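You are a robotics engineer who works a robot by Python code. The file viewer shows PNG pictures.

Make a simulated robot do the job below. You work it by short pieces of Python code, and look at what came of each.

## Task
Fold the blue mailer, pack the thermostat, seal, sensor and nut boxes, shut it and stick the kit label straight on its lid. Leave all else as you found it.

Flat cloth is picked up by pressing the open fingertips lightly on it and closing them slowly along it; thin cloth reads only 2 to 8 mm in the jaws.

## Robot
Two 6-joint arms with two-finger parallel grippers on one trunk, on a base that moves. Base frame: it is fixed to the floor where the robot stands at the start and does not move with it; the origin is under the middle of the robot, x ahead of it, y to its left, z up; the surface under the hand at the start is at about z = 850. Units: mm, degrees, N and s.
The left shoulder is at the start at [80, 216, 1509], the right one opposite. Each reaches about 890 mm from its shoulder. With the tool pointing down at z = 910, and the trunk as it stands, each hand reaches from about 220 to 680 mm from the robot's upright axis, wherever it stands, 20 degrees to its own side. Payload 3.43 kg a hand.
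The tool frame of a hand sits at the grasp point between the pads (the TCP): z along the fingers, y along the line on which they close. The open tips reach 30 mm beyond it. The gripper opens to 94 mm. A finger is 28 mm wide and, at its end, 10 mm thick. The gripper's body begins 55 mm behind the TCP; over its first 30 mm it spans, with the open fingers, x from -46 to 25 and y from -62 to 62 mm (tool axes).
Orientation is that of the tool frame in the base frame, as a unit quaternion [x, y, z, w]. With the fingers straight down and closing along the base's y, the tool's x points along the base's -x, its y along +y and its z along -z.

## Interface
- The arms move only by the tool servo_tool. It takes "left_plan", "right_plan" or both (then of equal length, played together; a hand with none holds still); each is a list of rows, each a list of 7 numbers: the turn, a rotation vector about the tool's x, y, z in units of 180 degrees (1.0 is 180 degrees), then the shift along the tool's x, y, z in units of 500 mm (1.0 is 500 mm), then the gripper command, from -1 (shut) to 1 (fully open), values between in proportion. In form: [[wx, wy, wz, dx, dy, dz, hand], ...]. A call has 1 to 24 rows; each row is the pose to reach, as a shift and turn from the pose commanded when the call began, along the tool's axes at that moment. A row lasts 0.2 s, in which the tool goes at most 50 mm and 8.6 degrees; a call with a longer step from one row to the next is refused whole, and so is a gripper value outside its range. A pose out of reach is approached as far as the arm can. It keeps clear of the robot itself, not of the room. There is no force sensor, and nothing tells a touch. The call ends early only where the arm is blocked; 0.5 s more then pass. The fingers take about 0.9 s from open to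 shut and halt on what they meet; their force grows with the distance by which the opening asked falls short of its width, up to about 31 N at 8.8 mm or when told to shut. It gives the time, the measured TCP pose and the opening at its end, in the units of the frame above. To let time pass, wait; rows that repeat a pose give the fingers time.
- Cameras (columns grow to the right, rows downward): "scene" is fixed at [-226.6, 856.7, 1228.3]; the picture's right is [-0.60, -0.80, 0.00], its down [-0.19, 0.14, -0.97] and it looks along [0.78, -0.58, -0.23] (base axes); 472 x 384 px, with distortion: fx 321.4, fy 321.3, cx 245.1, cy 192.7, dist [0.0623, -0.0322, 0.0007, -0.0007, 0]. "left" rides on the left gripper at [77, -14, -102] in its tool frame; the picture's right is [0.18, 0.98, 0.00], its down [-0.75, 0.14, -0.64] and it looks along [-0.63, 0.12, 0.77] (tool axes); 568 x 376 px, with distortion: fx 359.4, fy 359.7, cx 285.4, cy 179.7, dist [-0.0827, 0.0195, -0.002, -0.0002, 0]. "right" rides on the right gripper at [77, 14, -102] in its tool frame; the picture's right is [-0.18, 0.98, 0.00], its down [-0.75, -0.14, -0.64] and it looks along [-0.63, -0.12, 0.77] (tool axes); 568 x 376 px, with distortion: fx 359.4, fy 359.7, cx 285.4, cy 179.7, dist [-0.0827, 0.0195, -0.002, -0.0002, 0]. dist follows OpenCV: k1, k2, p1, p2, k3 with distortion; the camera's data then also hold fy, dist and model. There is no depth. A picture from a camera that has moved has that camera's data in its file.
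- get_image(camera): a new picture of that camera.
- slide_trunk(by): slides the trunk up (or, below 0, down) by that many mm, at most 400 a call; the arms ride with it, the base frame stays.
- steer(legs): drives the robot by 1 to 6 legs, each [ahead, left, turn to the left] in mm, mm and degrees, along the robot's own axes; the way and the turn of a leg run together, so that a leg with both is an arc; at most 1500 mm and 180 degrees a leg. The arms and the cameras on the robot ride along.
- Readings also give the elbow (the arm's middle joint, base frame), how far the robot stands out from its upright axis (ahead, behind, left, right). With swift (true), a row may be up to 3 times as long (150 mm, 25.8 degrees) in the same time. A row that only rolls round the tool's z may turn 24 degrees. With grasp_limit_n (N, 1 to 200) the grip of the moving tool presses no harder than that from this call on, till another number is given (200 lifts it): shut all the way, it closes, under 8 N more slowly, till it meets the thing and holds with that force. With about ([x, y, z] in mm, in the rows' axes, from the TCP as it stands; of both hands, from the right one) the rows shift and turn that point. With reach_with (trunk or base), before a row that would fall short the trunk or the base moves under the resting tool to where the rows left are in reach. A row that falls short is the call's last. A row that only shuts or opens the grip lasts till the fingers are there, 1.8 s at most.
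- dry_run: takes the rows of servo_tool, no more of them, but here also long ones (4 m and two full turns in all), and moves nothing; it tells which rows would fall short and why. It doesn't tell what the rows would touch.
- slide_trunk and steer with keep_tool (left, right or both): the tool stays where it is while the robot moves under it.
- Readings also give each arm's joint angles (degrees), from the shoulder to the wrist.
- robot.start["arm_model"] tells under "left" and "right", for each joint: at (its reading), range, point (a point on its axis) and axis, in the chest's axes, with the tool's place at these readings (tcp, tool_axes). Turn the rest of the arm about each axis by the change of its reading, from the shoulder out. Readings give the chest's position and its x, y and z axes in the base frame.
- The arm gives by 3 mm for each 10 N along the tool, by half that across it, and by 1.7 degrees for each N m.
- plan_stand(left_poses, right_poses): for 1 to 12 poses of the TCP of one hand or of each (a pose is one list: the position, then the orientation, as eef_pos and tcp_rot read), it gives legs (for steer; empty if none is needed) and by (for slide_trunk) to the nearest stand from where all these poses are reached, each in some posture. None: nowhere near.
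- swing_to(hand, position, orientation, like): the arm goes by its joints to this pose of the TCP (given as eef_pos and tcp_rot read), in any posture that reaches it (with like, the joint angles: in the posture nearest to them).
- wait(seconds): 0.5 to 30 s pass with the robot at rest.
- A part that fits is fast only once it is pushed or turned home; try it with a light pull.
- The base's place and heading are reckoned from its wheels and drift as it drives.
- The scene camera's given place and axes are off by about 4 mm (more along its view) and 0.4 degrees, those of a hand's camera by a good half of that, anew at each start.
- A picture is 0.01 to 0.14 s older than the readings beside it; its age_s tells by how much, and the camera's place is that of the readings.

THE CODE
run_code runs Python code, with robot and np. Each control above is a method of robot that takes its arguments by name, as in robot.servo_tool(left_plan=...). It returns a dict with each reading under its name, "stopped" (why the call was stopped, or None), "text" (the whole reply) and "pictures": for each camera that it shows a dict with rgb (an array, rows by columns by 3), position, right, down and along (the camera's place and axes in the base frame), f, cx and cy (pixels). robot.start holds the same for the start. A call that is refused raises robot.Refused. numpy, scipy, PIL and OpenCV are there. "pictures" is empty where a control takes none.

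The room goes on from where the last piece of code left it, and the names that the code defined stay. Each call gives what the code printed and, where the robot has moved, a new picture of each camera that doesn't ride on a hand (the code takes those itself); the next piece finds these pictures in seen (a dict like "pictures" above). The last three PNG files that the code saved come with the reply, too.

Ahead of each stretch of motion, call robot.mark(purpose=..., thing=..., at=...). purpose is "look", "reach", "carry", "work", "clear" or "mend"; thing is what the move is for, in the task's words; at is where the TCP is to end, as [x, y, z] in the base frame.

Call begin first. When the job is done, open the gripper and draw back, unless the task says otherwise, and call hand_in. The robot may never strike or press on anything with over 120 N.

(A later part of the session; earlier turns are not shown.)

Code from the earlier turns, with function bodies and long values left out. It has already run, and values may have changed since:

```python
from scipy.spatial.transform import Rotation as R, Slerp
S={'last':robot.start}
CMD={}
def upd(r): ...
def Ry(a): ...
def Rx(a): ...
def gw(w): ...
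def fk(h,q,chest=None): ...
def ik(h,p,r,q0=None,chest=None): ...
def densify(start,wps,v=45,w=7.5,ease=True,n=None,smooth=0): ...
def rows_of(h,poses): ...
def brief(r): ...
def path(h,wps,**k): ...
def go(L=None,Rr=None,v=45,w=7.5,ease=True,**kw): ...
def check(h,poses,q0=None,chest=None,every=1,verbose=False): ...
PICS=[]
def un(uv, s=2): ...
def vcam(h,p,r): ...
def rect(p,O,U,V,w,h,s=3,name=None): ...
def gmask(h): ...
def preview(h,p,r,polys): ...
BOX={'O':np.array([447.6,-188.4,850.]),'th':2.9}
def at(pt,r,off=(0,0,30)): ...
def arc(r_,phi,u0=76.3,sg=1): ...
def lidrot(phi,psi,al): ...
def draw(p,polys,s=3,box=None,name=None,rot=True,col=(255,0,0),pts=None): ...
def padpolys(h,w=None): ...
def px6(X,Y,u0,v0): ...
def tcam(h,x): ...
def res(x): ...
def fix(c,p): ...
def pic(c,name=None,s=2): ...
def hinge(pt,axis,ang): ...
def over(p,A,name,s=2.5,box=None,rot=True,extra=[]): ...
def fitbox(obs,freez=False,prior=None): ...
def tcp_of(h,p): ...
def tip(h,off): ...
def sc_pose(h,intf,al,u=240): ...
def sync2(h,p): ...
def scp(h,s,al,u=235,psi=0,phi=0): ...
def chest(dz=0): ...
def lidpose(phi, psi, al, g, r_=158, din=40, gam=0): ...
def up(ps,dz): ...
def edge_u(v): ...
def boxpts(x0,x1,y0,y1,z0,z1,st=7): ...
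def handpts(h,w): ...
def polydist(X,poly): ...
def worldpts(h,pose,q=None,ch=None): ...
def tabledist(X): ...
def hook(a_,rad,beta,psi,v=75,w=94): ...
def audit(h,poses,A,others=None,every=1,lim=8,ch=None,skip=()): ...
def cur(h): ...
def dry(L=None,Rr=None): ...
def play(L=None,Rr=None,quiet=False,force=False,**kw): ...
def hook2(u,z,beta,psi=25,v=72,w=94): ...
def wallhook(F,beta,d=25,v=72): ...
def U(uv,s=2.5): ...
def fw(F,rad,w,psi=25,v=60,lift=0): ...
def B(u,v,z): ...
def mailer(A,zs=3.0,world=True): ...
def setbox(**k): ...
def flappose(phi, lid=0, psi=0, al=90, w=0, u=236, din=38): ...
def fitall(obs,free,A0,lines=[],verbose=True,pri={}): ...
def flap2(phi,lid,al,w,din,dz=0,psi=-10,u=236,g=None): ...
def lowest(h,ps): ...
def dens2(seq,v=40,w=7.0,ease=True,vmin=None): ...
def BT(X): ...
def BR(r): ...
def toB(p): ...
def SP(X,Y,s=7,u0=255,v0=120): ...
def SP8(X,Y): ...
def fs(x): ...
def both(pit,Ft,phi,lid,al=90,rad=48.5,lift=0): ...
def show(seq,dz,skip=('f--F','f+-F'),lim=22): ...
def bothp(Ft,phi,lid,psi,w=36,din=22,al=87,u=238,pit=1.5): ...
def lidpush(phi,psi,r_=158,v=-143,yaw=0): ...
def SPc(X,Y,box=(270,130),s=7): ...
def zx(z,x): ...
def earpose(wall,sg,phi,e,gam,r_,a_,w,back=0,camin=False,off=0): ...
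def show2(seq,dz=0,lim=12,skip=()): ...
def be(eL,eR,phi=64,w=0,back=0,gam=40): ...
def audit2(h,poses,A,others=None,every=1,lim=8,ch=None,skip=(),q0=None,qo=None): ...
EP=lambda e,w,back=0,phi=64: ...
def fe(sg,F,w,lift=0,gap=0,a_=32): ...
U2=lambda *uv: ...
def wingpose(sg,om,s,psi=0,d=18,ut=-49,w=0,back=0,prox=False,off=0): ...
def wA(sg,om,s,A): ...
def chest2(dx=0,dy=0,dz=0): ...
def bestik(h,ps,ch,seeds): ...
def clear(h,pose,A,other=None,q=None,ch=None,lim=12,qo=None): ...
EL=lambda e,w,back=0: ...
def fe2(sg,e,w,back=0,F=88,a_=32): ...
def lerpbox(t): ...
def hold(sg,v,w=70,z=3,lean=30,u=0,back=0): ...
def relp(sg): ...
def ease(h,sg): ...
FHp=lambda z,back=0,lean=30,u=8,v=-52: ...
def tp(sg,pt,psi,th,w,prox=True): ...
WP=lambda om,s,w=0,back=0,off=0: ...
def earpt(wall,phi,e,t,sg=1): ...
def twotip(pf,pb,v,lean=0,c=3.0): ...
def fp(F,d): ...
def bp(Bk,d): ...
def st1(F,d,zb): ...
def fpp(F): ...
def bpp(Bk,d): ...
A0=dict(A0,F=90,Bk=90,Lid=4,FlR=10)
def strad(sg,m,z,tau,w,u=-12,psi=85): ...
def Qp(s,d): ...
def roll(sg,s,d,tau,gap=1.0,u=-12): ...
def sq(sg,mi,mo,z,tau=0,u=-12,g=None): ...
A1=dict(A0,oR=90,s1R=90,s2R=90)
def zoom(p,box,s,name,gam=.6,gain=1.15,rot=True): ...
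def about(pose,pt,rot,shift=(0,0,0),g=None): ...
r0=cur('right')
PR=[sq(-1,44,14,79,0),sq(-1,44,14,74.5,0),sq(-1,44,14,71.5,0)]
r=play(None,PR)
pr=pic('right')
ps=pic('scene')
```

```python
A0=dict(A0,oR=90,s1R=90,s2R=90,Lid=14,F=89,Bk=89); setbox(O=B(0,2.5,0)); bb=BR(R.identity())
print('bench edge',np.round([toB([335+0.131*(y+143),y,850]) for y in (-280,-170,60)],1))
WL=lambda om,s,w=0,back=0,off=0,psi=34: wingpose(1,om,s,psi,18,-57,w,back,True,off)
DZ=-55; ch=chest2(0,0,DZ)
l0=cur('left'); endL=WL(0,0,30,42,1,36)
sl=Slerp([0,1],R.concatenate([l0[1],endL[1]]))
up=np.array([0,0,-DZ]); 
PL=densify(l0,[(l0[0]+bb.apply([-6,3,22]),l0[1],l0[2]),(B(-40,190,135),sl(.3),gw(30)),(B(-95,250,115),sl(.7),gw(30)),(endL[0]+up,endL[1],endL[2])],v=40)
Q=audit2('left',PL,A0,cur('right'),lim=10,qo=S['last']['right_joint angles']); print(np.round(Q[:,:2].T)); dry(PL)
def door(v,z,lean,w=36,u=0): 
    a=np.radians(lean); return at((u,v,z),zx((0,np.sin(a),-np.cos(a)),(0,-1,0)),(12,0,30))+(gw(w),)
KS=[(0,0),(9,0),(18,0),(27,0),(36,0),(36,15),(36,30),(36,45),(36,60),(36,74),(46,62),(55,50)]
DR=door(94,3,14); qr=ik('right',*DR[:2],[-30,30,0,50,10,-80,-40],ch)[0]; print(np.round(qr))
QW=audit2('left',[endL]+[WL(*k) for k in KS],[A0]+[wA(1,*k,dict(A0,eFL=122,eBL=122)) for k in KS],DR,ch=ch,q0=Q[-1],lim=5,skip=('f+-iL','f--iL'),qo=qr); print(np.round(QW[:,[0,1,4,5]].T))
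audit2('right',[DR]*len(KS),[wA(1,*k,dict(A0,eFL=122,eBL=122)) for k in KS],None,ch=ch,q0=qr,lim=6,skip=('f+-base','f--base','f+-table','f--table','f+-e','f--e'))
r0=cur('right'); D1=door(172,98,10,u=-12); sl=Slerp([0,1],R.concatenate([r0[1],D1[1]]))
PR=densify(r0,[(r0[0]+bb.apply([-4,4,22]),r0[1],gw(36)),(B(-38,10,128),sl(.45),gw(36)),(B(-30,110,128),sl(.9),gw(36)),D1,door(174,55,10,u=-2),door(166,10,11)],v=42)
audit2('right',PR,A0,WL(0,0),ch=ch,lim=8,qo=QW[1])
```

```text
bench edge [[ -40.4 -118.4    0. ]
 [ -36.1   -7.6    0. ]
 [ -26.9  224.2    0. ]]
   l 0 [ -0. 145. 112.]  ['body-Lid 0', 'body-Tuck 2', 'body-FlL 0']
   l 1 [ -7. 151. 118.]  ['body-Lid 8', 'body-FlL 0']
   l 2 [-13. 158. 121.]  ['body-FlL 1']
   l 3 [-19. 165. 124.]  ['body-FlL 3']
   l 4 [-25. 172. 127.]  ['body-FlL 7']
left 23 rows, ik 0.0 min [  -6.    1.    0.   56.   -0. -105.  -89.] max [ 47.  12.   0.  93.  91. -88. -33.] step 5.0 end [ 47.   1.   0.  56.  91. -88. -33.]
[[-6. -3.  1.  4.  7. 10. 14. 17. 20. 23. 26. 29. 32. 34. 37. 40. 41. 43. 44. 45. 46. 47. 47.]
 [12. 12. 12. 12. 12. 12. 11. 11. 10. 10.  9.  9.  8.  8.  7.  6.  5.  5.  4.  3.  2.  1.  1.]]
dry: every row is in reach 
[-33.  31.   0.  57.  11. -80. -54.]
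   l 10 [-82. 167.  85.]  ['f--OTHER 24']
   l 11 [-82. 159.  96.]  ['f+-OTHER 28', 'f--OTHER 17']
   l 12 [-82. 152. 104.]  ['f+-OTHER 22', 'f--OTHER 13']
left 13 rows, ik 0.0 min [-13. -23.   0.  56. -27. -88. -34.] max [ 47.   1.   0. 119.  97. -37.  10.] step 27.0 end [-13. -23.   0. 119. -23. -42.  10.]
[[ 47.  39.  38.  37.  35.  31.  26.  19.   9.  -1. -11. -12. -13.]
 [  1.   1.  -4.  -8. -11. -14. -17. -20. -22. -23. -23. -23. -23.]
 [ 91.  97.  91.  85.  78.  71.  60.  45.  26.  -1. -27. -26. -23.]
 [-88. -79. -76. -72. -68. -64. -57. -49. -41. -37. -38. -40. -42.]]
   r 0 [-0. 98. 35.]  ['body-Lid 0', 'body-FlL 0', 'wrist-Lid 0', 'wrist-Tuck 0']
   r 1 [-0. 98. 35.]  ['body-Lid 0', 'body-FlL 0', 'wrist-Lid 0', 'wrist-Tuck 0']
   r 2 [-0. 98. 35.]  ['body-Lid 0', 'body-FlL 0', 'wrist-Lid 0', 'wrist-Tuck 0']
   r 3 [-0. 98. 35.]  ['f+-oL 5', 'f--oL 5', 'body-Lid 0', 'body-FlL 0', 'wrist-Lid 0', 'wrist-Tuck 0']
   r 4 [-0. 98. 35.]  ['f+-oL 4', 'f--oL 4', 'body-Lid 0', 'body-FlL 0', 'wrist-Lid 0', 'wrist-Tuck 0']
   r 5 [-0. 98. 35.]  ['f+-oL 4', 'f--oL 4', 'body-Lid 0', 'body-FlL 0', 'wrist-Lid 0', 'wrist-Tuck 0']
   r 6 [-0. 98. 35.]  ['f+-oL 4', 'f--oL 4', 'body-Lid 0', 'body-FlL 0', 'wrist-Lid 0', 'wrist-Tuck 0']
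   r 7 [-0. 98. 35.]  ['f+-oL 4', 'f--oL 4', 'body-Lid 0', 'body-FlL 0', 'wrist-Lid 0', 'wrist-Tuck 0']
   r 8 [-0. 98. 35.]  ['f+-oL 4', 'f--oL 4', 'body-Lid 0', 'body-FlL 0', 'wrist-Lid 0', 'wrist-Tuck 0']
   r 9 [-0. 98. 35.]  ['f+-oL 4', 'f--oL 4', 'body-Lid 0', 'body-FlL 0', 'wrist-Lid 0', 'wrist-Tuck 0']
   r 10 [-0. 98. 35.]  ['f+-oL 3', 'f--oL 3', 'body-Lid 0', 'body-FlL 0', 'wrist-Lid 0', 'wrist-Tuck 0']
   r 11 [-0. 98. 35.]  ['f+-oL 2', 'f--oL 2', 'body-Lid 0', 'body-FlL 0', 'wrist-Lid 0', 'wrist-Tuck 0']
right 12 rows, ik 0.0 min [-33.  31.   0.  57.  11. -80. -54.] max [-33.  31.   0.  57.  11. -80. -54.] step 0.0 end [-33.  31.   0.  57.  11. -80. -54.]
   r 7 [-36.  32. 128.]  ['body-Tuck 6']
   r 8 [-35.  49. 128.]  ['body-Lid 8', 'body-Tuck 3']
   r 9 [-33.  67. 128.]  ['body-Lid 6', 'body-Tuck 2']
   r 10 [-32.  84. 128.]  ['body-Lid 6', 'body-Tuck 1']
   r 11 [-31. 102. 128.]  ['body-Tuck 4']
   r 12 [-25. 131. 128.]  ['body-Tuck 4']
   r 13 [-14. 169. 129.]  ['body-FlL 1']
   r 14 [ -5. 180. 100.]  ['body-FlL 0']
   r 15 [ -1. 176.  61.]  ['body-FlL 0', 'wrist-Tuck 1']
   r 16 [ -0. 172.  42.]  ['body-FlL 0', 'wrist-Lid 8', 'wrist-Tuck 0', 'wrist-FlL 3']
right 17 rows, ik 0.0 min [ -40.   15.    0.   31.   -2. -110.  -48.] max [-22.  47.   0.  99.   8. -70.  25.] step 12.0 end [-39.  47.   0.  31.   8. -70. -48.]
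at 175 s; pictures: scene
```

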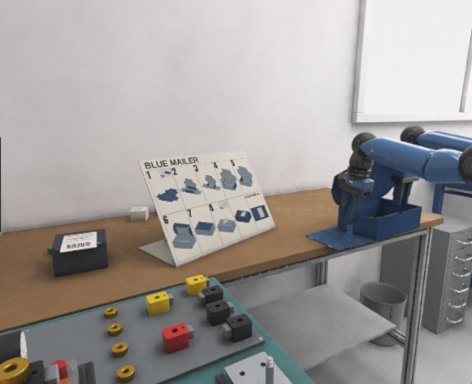

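```python
robot.mark(purpose='reach',thing='blue mailer: left side wing',at=list(map(float,WL(0,0)[0])))
r0=cur('right')
play(PL,[(r0[0]+[0,0,3],r0[1],r0[2])])
pl=pic('left'); ps=pic('scene'); over(ps,A0,'s.png',6,(290,130,472,260),False); over(pl,A0,'l.png',2)
```

```text
dry: every row is in reach 
t=180.4 stop=None
 l [276.9 100.1 902. ] w=30.5 err=[ 0.2 -2.4 -5.5] 0.5deg q=[ 47.   1.   0.  54.  92. -88. -35.]
 r [ 345.1 -253.4  959.1] w=30.0 err=[-0.3  0.1  4.7] 0.5deg q=[-21.  13.   0.  90.  -2. -99.  25.]
at 180 s; pictures: scene, s.png, l.png
```

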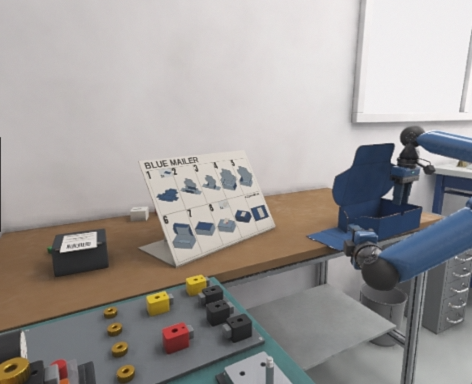

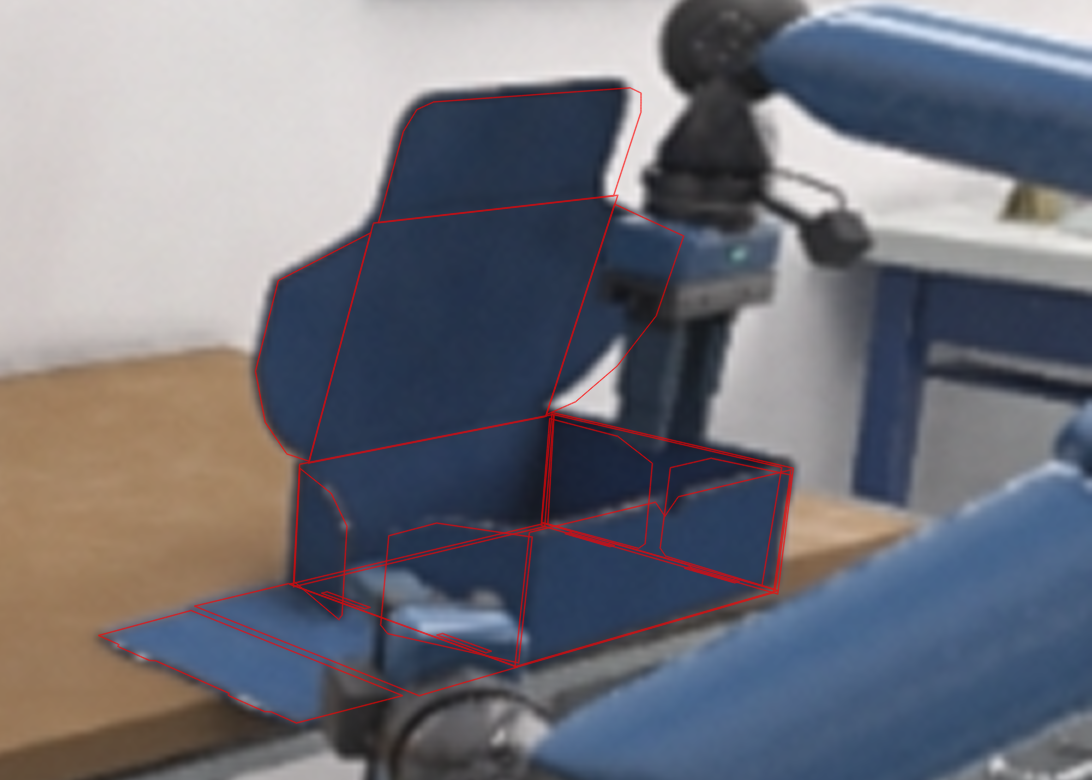

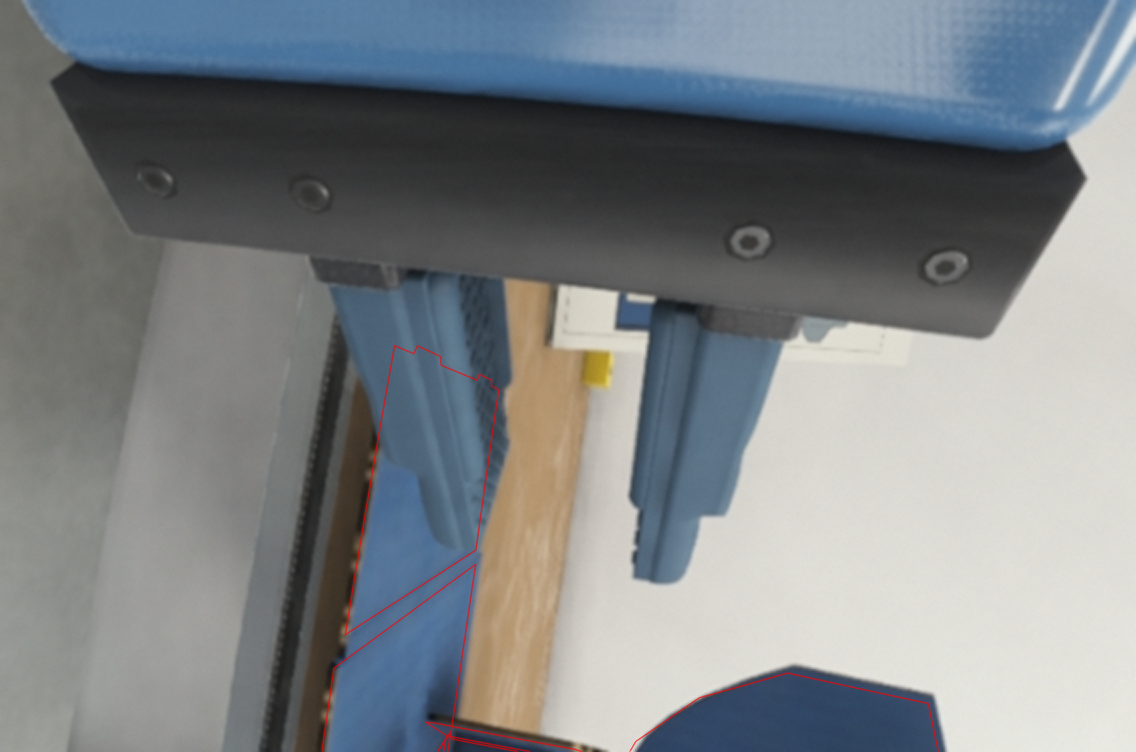

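```python
r=robot.slide_trunk(by=-50,keep_tool='right'); upd(r); brief(r); print(r['chest position'])
pl=pic('left'); pr=pic('right'); sync2('left',pl); over(pl,A0,'l.png',2.5); over(pr,A0,'r.png',2); print(tip('left',(0,0,30)),tip('right',(0,-15,30)))
```

```text
t=181.8 stop=None
 l [275.9  99.5 851.6] w=30.5 err=[ -0.8  -3.  -55.9] 0.5deg q=[ 47.   1.   0.  55.  92. -88. -35.]
 r [ 345.  -254.7  958.7] w=29.7 err=[-0.4 -1.2  4.3] 0.4deg q=[ -21.   14.    0.   97.   -2. -107.   24.]
[-157.9, -188.0, 1421.8]
reading vs picture [ 0.3  0.2 -2.1] [-0.  -0.  -0.1]
[-91.6 238.1   1.8] [ -12.3 -105.8   78.8]
at 182 s; pictures: scene, l.png, r.png
```

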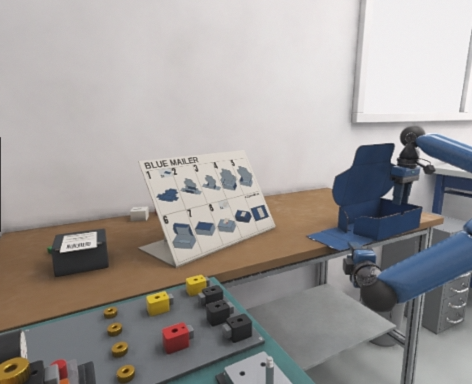

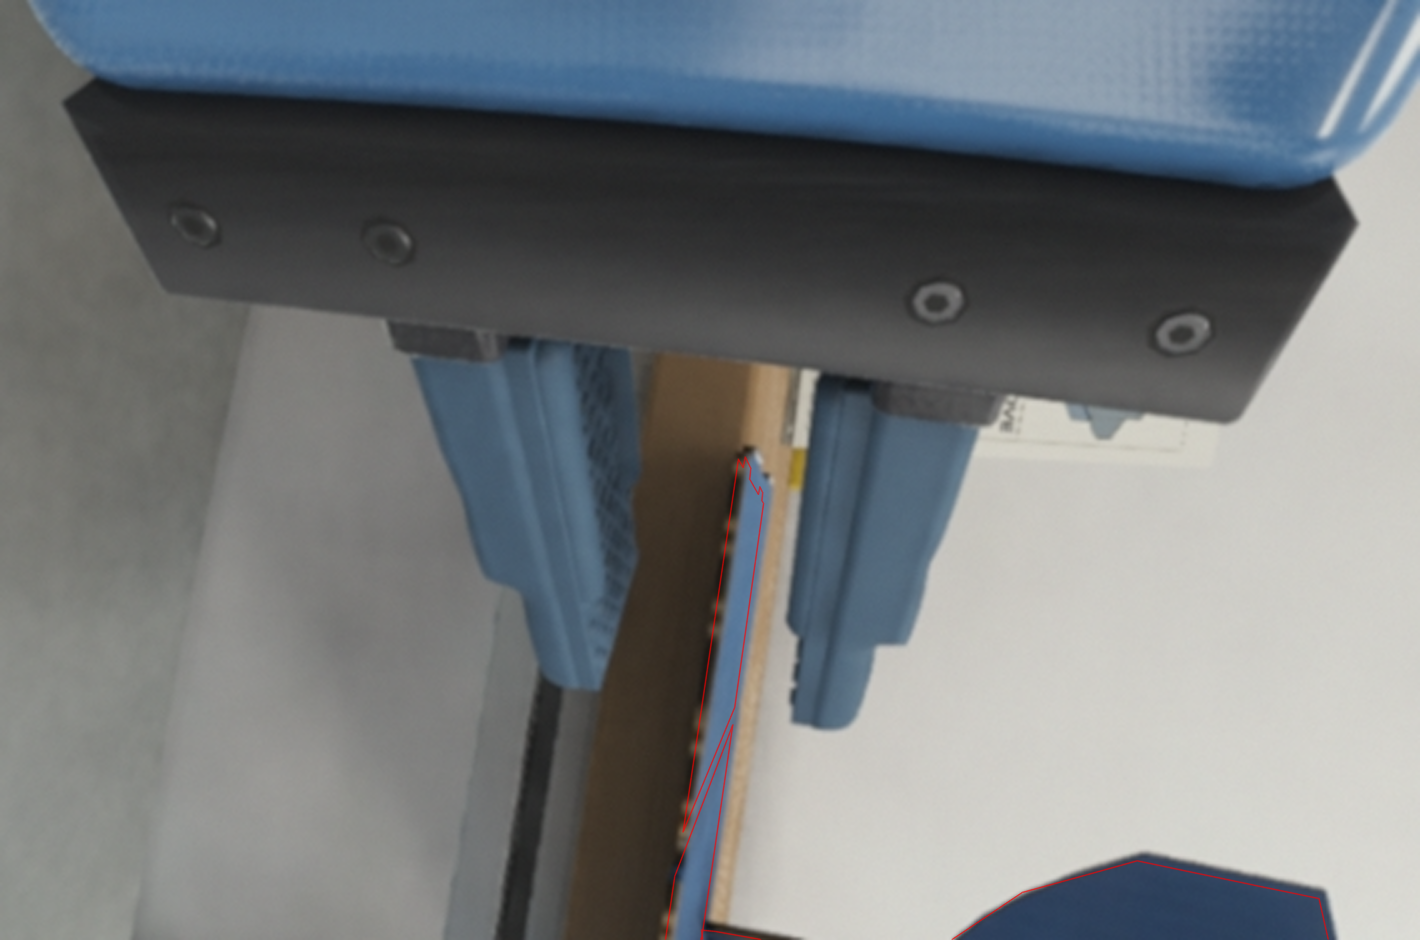

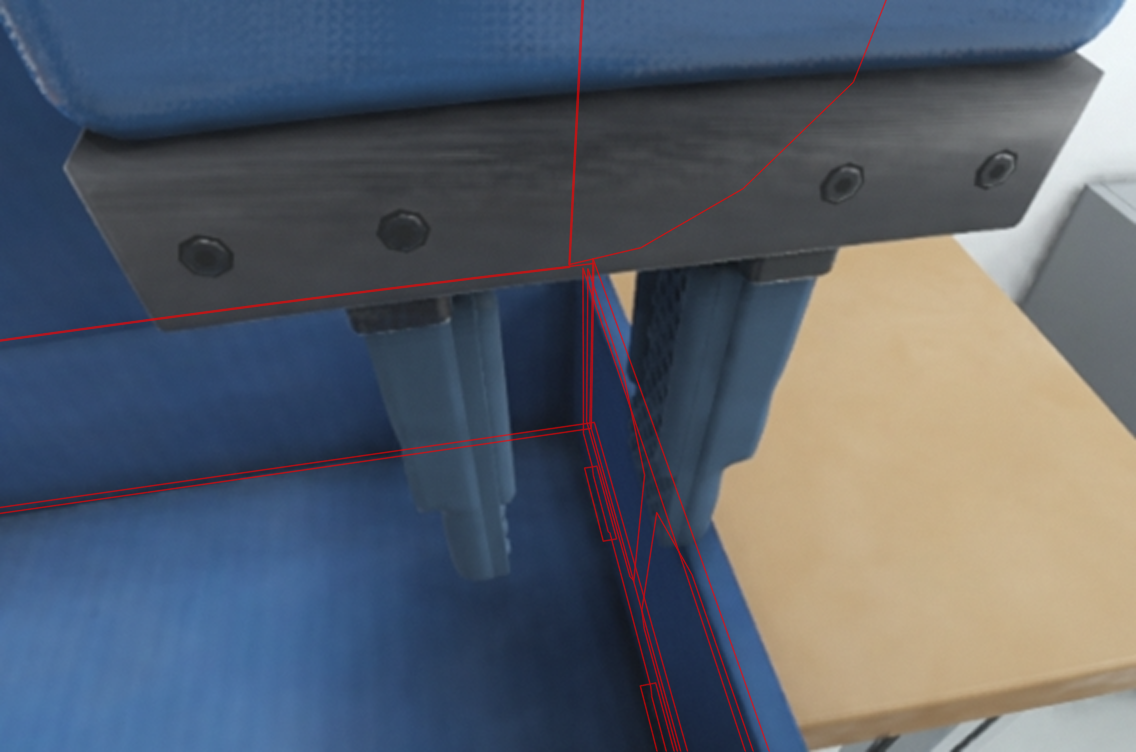

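```python
plp=[p for c,p in PICS if c=='left'][-2]
obs=[(pl,U((742,452)),'iL',11),(plp,U2(482,553),'oL',2),(plp,U2(337,655),'oL',3),(pl,U((681,852)),'oL',3)]
BOXR=dict(BOX)
fitall(obs,['x','y'],A0,lines=[(plp,U2(372,450),'iL',11,0),(plp,U2(463,715),'oL',1,2)])
PL=path('left',[WL(0,0,26,18,.5),WL(0,0,24,0,.5)],v=20)+[WL(0,0,0,0,.5)]
audit2('left',PL,A0,lim=5)
play(PL)
pl=pic('left'); over(pl,A0,'l.png',2); print(tip('left',(0,0,30)))
```

```text
{'x': 371.0, 'y': -163.2} res [ 0.5  2.1  2.3 -1.9 -1.3  0.9  1.1 -1.7  3.4  4. ]
   l 4 [-82. 233.   2.]  ['f+-iL 0', 'f--iL 0']
left 5 rows, ik 0.0 min [ 39.   1.   0.  54.  93. -87. -35.] max [ 46.   2.   0.  55.  97. -80. -34.] step 3.0 end [ 39.   2.   0.  54.  97. -80. -35.]
dry: every row is in reach 
t=183.7 stop=None
 l [310.5  75.2 852.2] w=6.1 err=[-0.1 -1.3  0.2] 0.5deg q=[ 39.   2.   0.  54.  97. -80. -34.]
 r [ 345.1 -254.8  958.6] w=29.7 err=[-0.3 -1.3  4.2] 0.4deg q=[ -21.   14.    0.   97.   -2. -107.   24.]
[-57.  215.2   2.3]
at 184 s; pictures: scene, l.png
```

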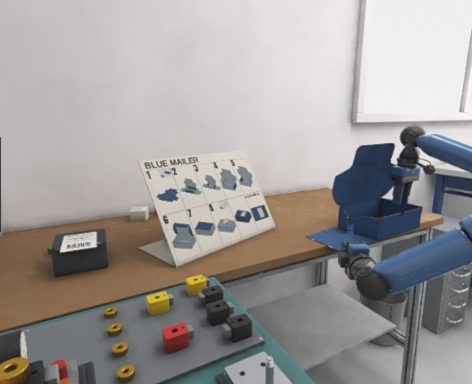

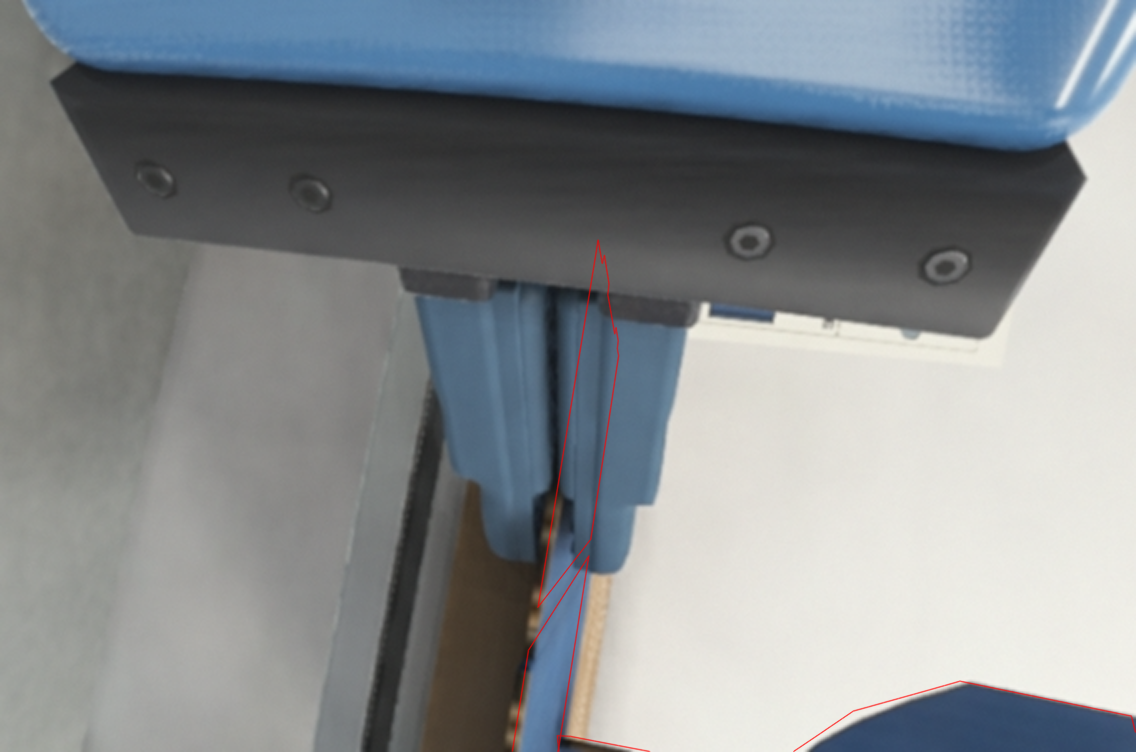

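```python
sync2('left',pl)
r0=cur('right'); D1=door(170,96,11,u=-14); sl=Slerp([0,1],R.concatenate([r0[1],D1[1]]))
PR=densify(r0,[(r0[0]+bb.apply([-6,6,20]),r0[1],gw(36)),(B(-40,10,126),sl(.45),gw(36)),(B(-34,110,126),sl(.9),gw(36)),D1],v=42)
audit2('right',PR,A0,cur('left'),lim=6,qo=S['last']['left_joint angles'])
robot.mark(purpose='reach',thing='blue mailer: outside of the two left ears',at=list(map(float,door(166,10,11)[0])))
play(None,PR)
pr=pic('right'); ps=pic('scene'); over(pr,A0,'r.png',2.5); over(ps,A0,'s.png',6,(290,130,472,260),False)
```

```text
reading vs picture [-2.  -1.  -1.4] [-0.1  0.1 -0.2]
   r 9 [-36.  76. 126.]  ['body-Tuck 5']
   r 10 [-35.  94. 126.]  ['body-Tuck 5']
   r 12 [-20. 156. 127.]  ['body-Lid 5', 'body-Tuck 4', 'body-FlL 6']
   r 13 [-14. 176. 128.]  ['body-FlL 0']
right 14 rows, ik 0.0 min [ -41.   15.    0.   56.   -2. -110.  -44.] max [-22.  42.   0. 100.   8. -89.  26.] step 12.0 end [-41.  42.   0.  56.   8. -89. -44.]
dry: every row is in reach 
t=187.0 stop=None
 l [311.4  76.5 852.1] w=6.1 err=[-0.1  0.8 -0.8] 0.1deg q=[ 39.   2.   0.  54.  97. -80. -35.]
 r [374.2  12.7 980.6] w=35.9 err=[ 1.2 -0.7  2.9] 0.2deg q=[-41.  41.   0.  57.   8. -90. -44.]
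at 187 s; pictures: scene, r.png, s.png
```

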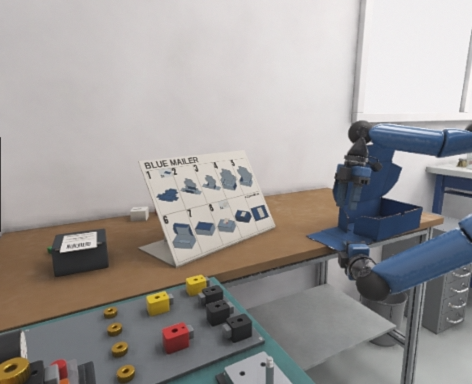

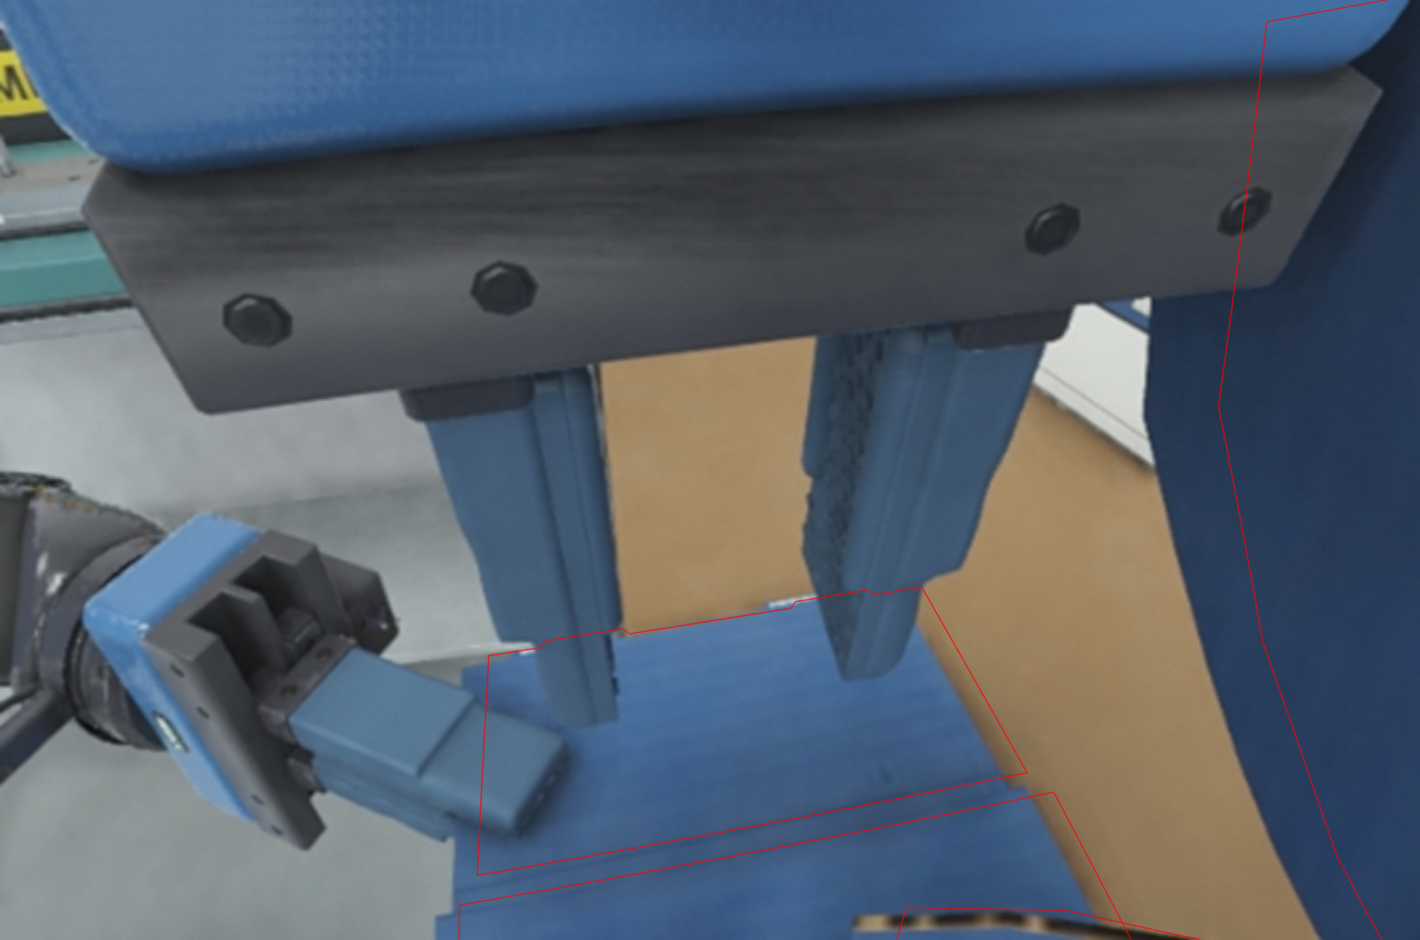

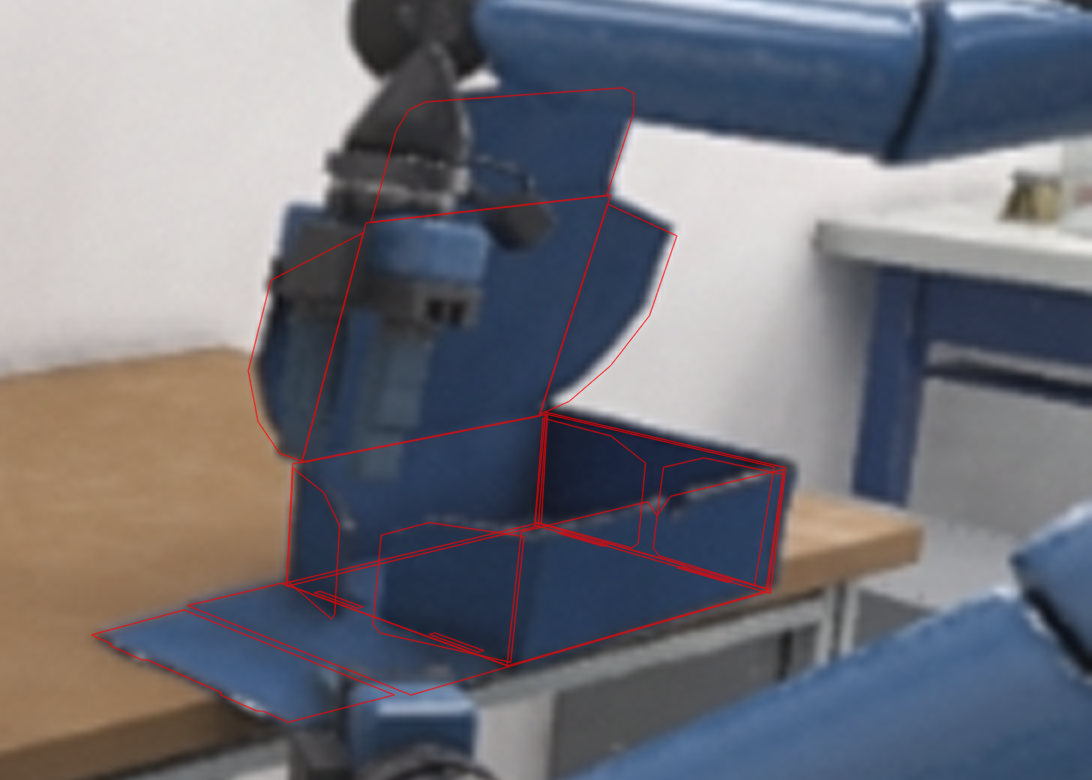

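```python
BOXL=dict(BOX)
obs=[(pr,U((463,668)),'iL',11),(pr,U((437,916)),'oL',3),(pr,U((1028,788)),'oL',2),(pr,U((855,920)),'eBL',3)]
A0=fitall(obs,['x','y','th','eBL'],A0,pri={'th':.4})
sync2('right',pr); bb=BR(R.identity())
print('L tip',tip('left',(0,0,30)))
PRa=path('right',[door(172,55,11,u=-3),door(164,11,11,u=0)],v=40)
PRb=densify(PRa[-1],[door(140,9,12),door(112,8,13),door(97,7,14)],v=18)+[door(94.5,2,14),door(94,-2.5,14)]
audit2('right',PRa,A0,cur('left'),lim=6,qo=S['last']['left_joint angles'],skip=('body-Fl','body-Lid','wrist-T','wrist-L','wrist-F'))
dry(None,PRa+PRb)
```

```text
{'x': 366.0, 'y': -162.6, 'th': -4.5, 'eBL': 64.1} res [ 0.4  2.9  3.1  1.4  0.7 -2.2 -5.  -0.2]
reading vs picture [0.4 0.1 0.7] [ 0.  -0.1  0. ]
L tip [-48.7 217.    2.2]
right 4 rows, ik 0.0 min [-41.  42.   0.  32.   8. -87. -48.] max [-40.  46.   0.  53.   8. -71. -45.] step 8.0 end [-40.  46.   0.  32.   8. -71. -48.]
dry: every row is in reach
at 187 s; pictures: scene
```

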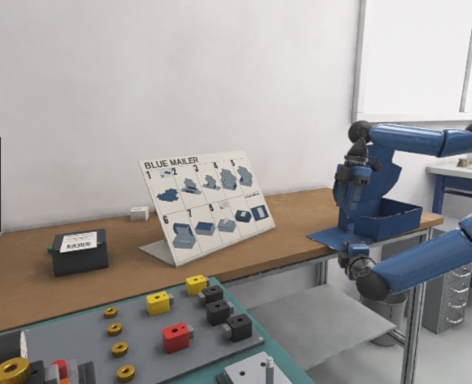

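```python
play(None,PRa,quiet=True)
robot.mark(purpose='work',thing='blue mailer: swing the left ears in and hold the floor',at=list(map(float,PRb[-1][0])))
play(None,PRb)
A1=dict(A0,eFL=124,eBL=124,Lid=6)
pr=pic('right'); pl=pic('left'); ps=pic('scene'); over(pr,A1,'r.png',2); over(pl,A1,'l.png',2); over(ps,A1,'s.png',6,(290,130,472,260),False); print(tip('right',(12,23,30)),tip('right',(12,-23,30)))
```

```text
dry: every row is in reach 
dry: every row is in reach 
t=190.6 stop=None
 l [311.4  76.3 851.4] w=6.1 err=[-0.1  0.6 -1.5] 0.2deg q=[ 39.   2.   0.  54.  97. -79. -35.]
 r [371.7 -62.  884.9] w=35.6 err=[-2.1  2.5  5.4] 0.1deg q=[-34.  31.   0.  57.  11. -80. -54.]
[-25.3  96.4   2.9] [20.7 96.4  2.9]
at 191 s; pictures: scene, r.png, l.png, s.png
```

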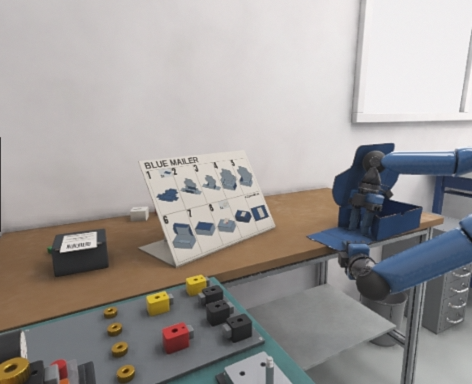

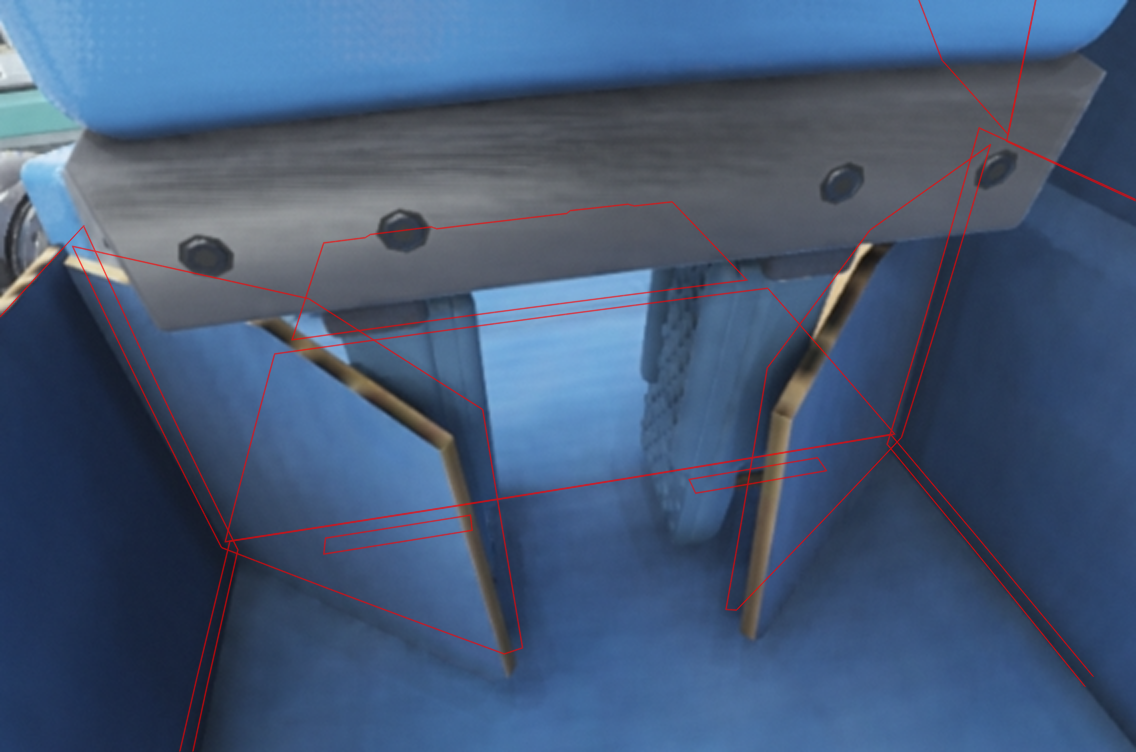

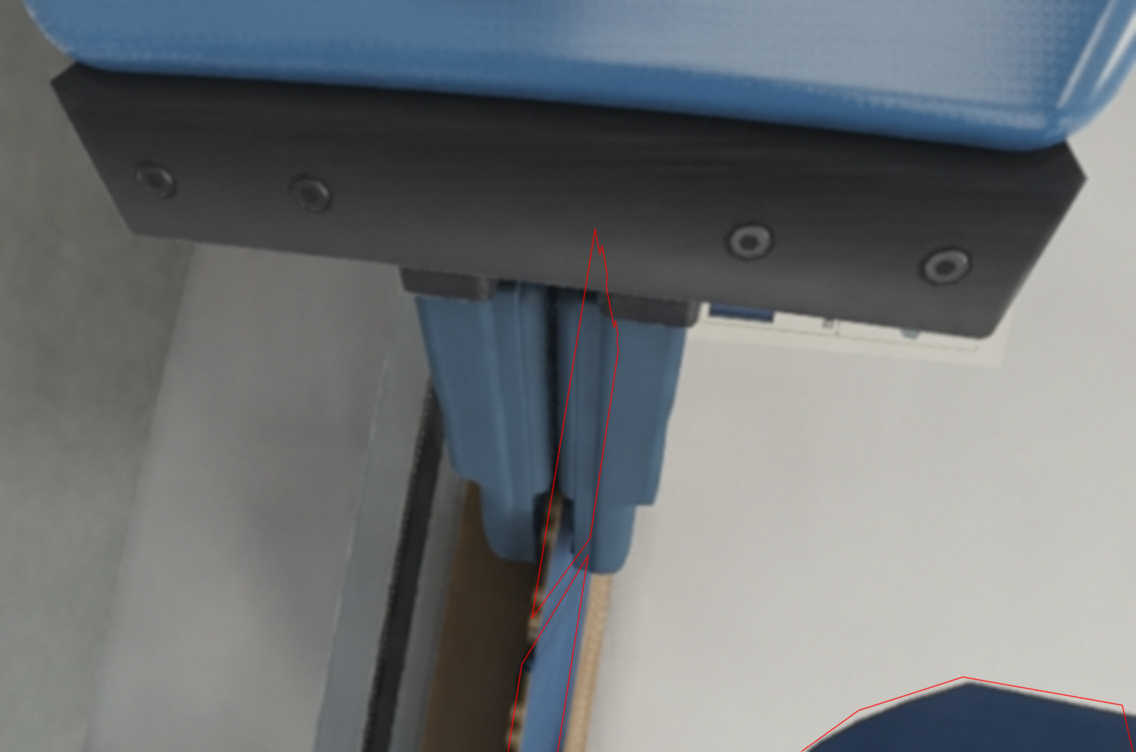

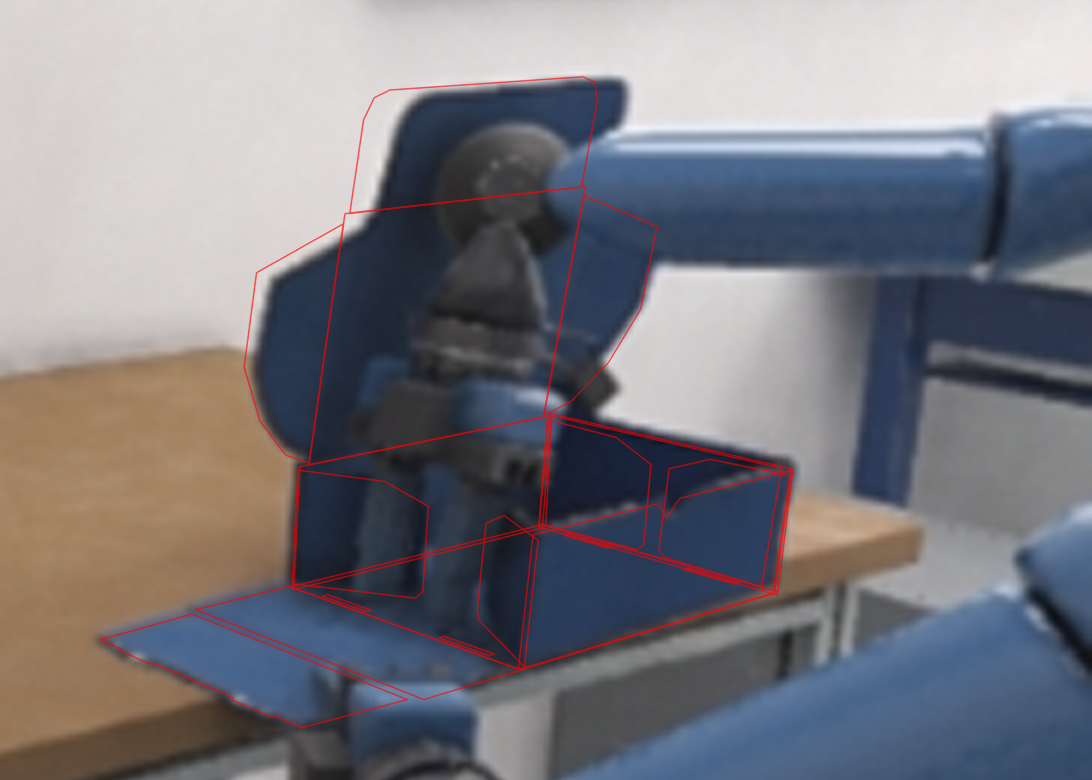

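```python
BOXR2=dict(BOX); r0=cur('right')
RT=[about(r0,(25,96,3),Ry(a),(0,0,-a/8)) for a in (1,2.5,4,5.5,7,8,8.5)]
BOX.update(BOXL); tl=toB(CMD['left'][0]+CMD['left'][1].apply([0,0,30])); print(tl)
WL=lambda om,s,w=0,back=0,off=0: wingpose(1,om,s,34,tl[1]-198.5,tl[0],w,back,True,off)
robot.mark(purpose='work',thing='blue mailer: fold the left side wall up',at=list(map(float,WL(88,27)[0])))
PL=[WL(o,0) for o in (3,8,14,20,26,32,36)]+[WL(36,s) for s in (5,12,19,26,33,40,45)]
play(PL,[r0]*7+RT)
A1=wA(1,36,45,dict(A0,eFL=124,eBL=130,Lid=0))
pr=pic('right'); pl=pic('left'); ps=pic('scene'); over(pl,A1,'l.png',2.5); BOX.update(BOXR2); over(pr,A1,'r.png',2); over(ps,A1,'s.png',6,(290,130,472,260),False)
```

```text
[-56.  215.8   3. ]
dry: every row is in reach 
t=193.8 stop=None
 l [307.1  29.1 933.6] w=6.1 err=[-0.2 -0.3 -1.9] 0.4deg q=[ 10. -22.   0. 114.  26. -41. -22.]
 r [378.3 -63.4 887.2] w=35.2 err=[0.3 1.5 5.3] 0.7deg q=[-32.  37.   0.  46.  16. -82. -56.]
at 194 s; pictures: scene, l.png, r.png, s.png
```

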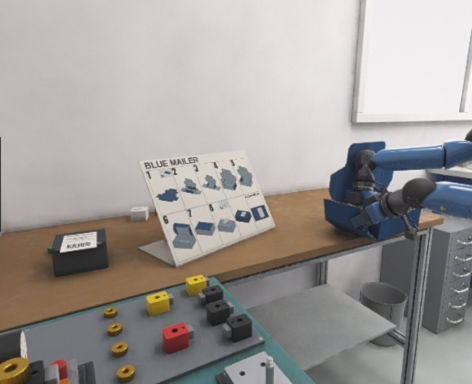

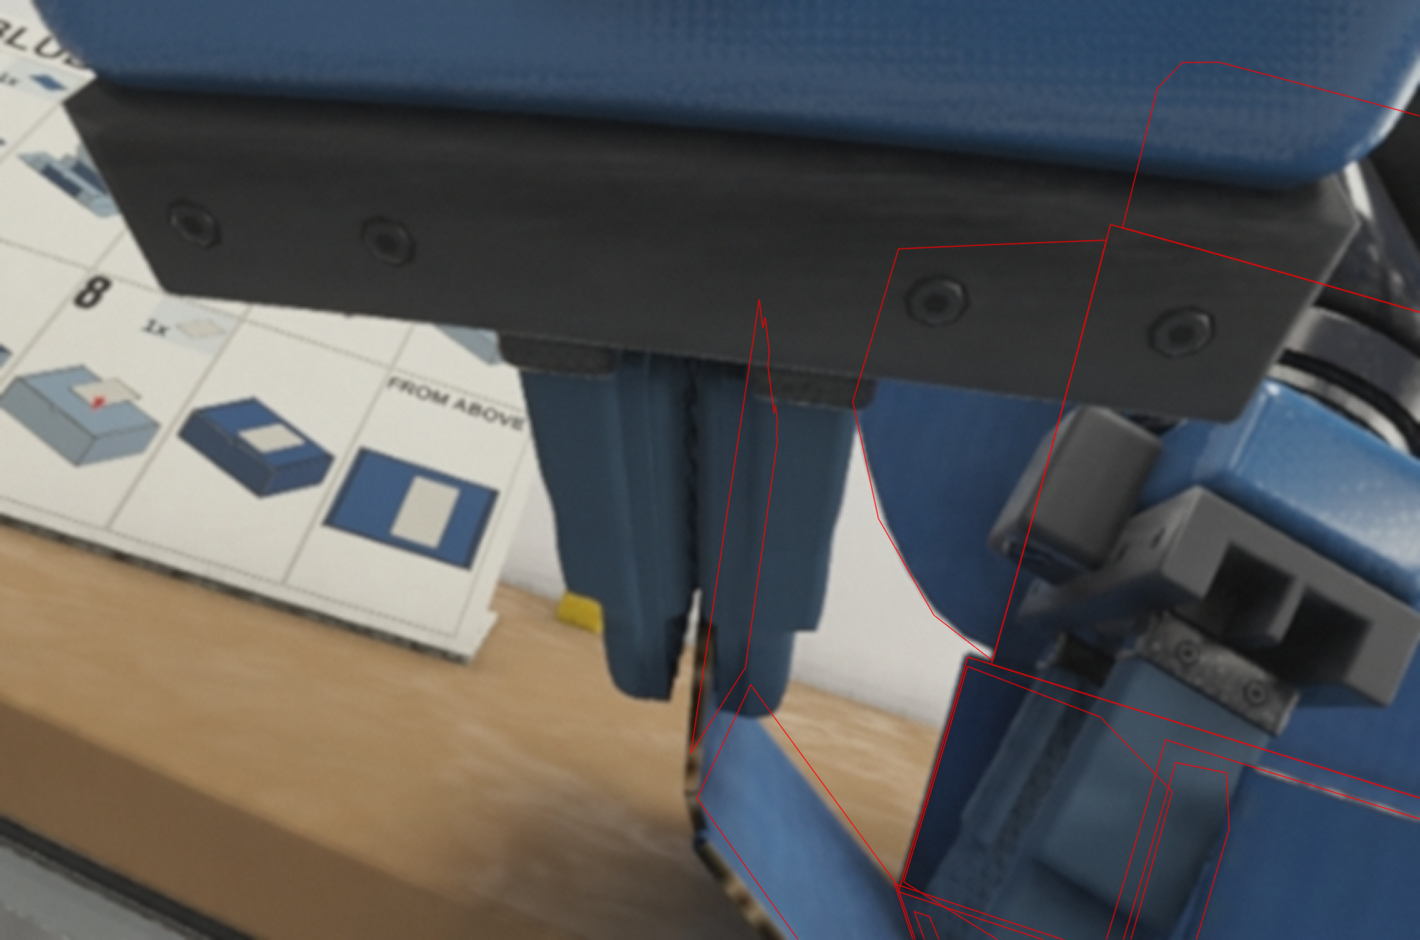

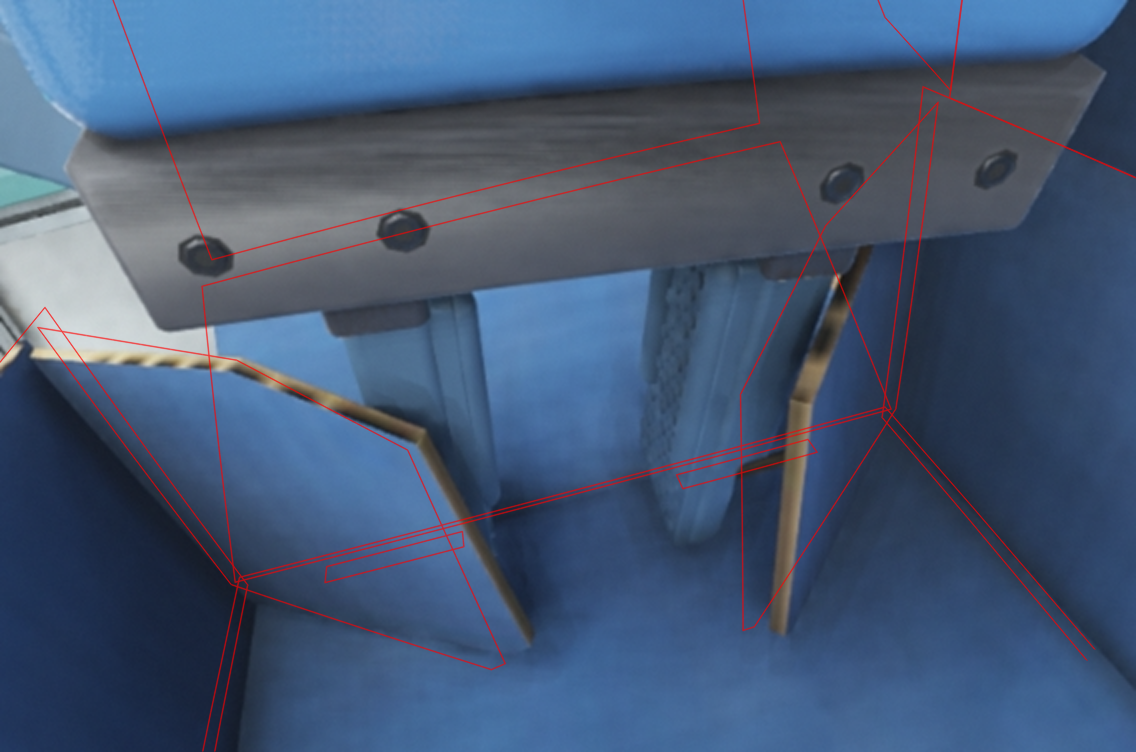

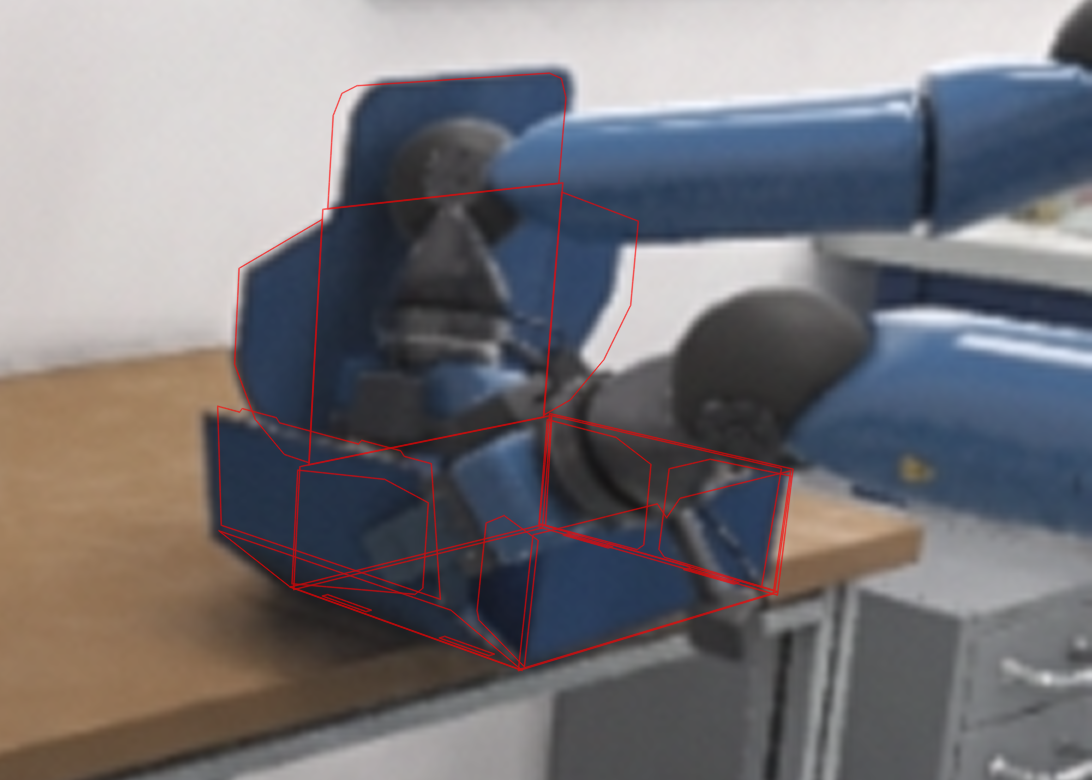

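```python
r1=cur('right'); RT=[about(r1,(25,96,3),Ry(a)) for a in (.7,1.5)]
BOX.update(BOXL)
KS=[(36,50),(36,57),(36,64),(36,71),(37,77),(40,78),(45,72),(50,65),(53,60)]
PL=[WL(*k) for k in KS]
audit2('left',PL,[wA(1,k[0],k[1],A1) for k in KS],RT[-1],lim=4,skip=('f+-iL','f--iL'),qo=S['last']['right_joint angles'])
play(PL,RT)
A1=wA(1,53,55,A1)
pr=pic('right'); pl=pic('left'); ps=pic('scene'); over(pl,A1,'l.png',2.5); BOX.update(BOXR2); over(pr,A1,'r.png',1.5); over(ps,A1,'s.png',6,(290,130,472,260),False)
```

```text
l 5 [-81. 159.  87.]  ['f--OTHER 29']
   l 6 [-81. 155.  92.]  ['f+-OTHER 28', 'f--OTHER 24']
   l 7 [-81. 151.  97.]  ['f+-OTHER 23', 'f--OTHER 18']
   l 8 [-81. 149. 100.]  ['f+-OTHER 21', 'f--OTHER 15']
left 9 rows, ik 0.0 min [-17. -23.   0. 113. -40. -43. -18.] max [  7. -22.   0. 116.  19. -36.  15.] step 14.0 end [-16. -22.   0. 116. -34. -43.  14.]
dry: every row is in reach 
t=196.2 stop=None
 l [305.8  -6.2 948.4] w=6.1 err=[ 1.8  1.3 -1.7] 0.4deg q=[-16. -22.   0. 116. -35. -43.  14.]
 r [377.5 -63.8 888.9] w=35.3 err=[-1.2  1.1  6.5] 0.5deg q=[-31.  39.   0.  44.  17. -82. -56.]
at 196 s; pictures: scene, l.png, r.png, s.png
```

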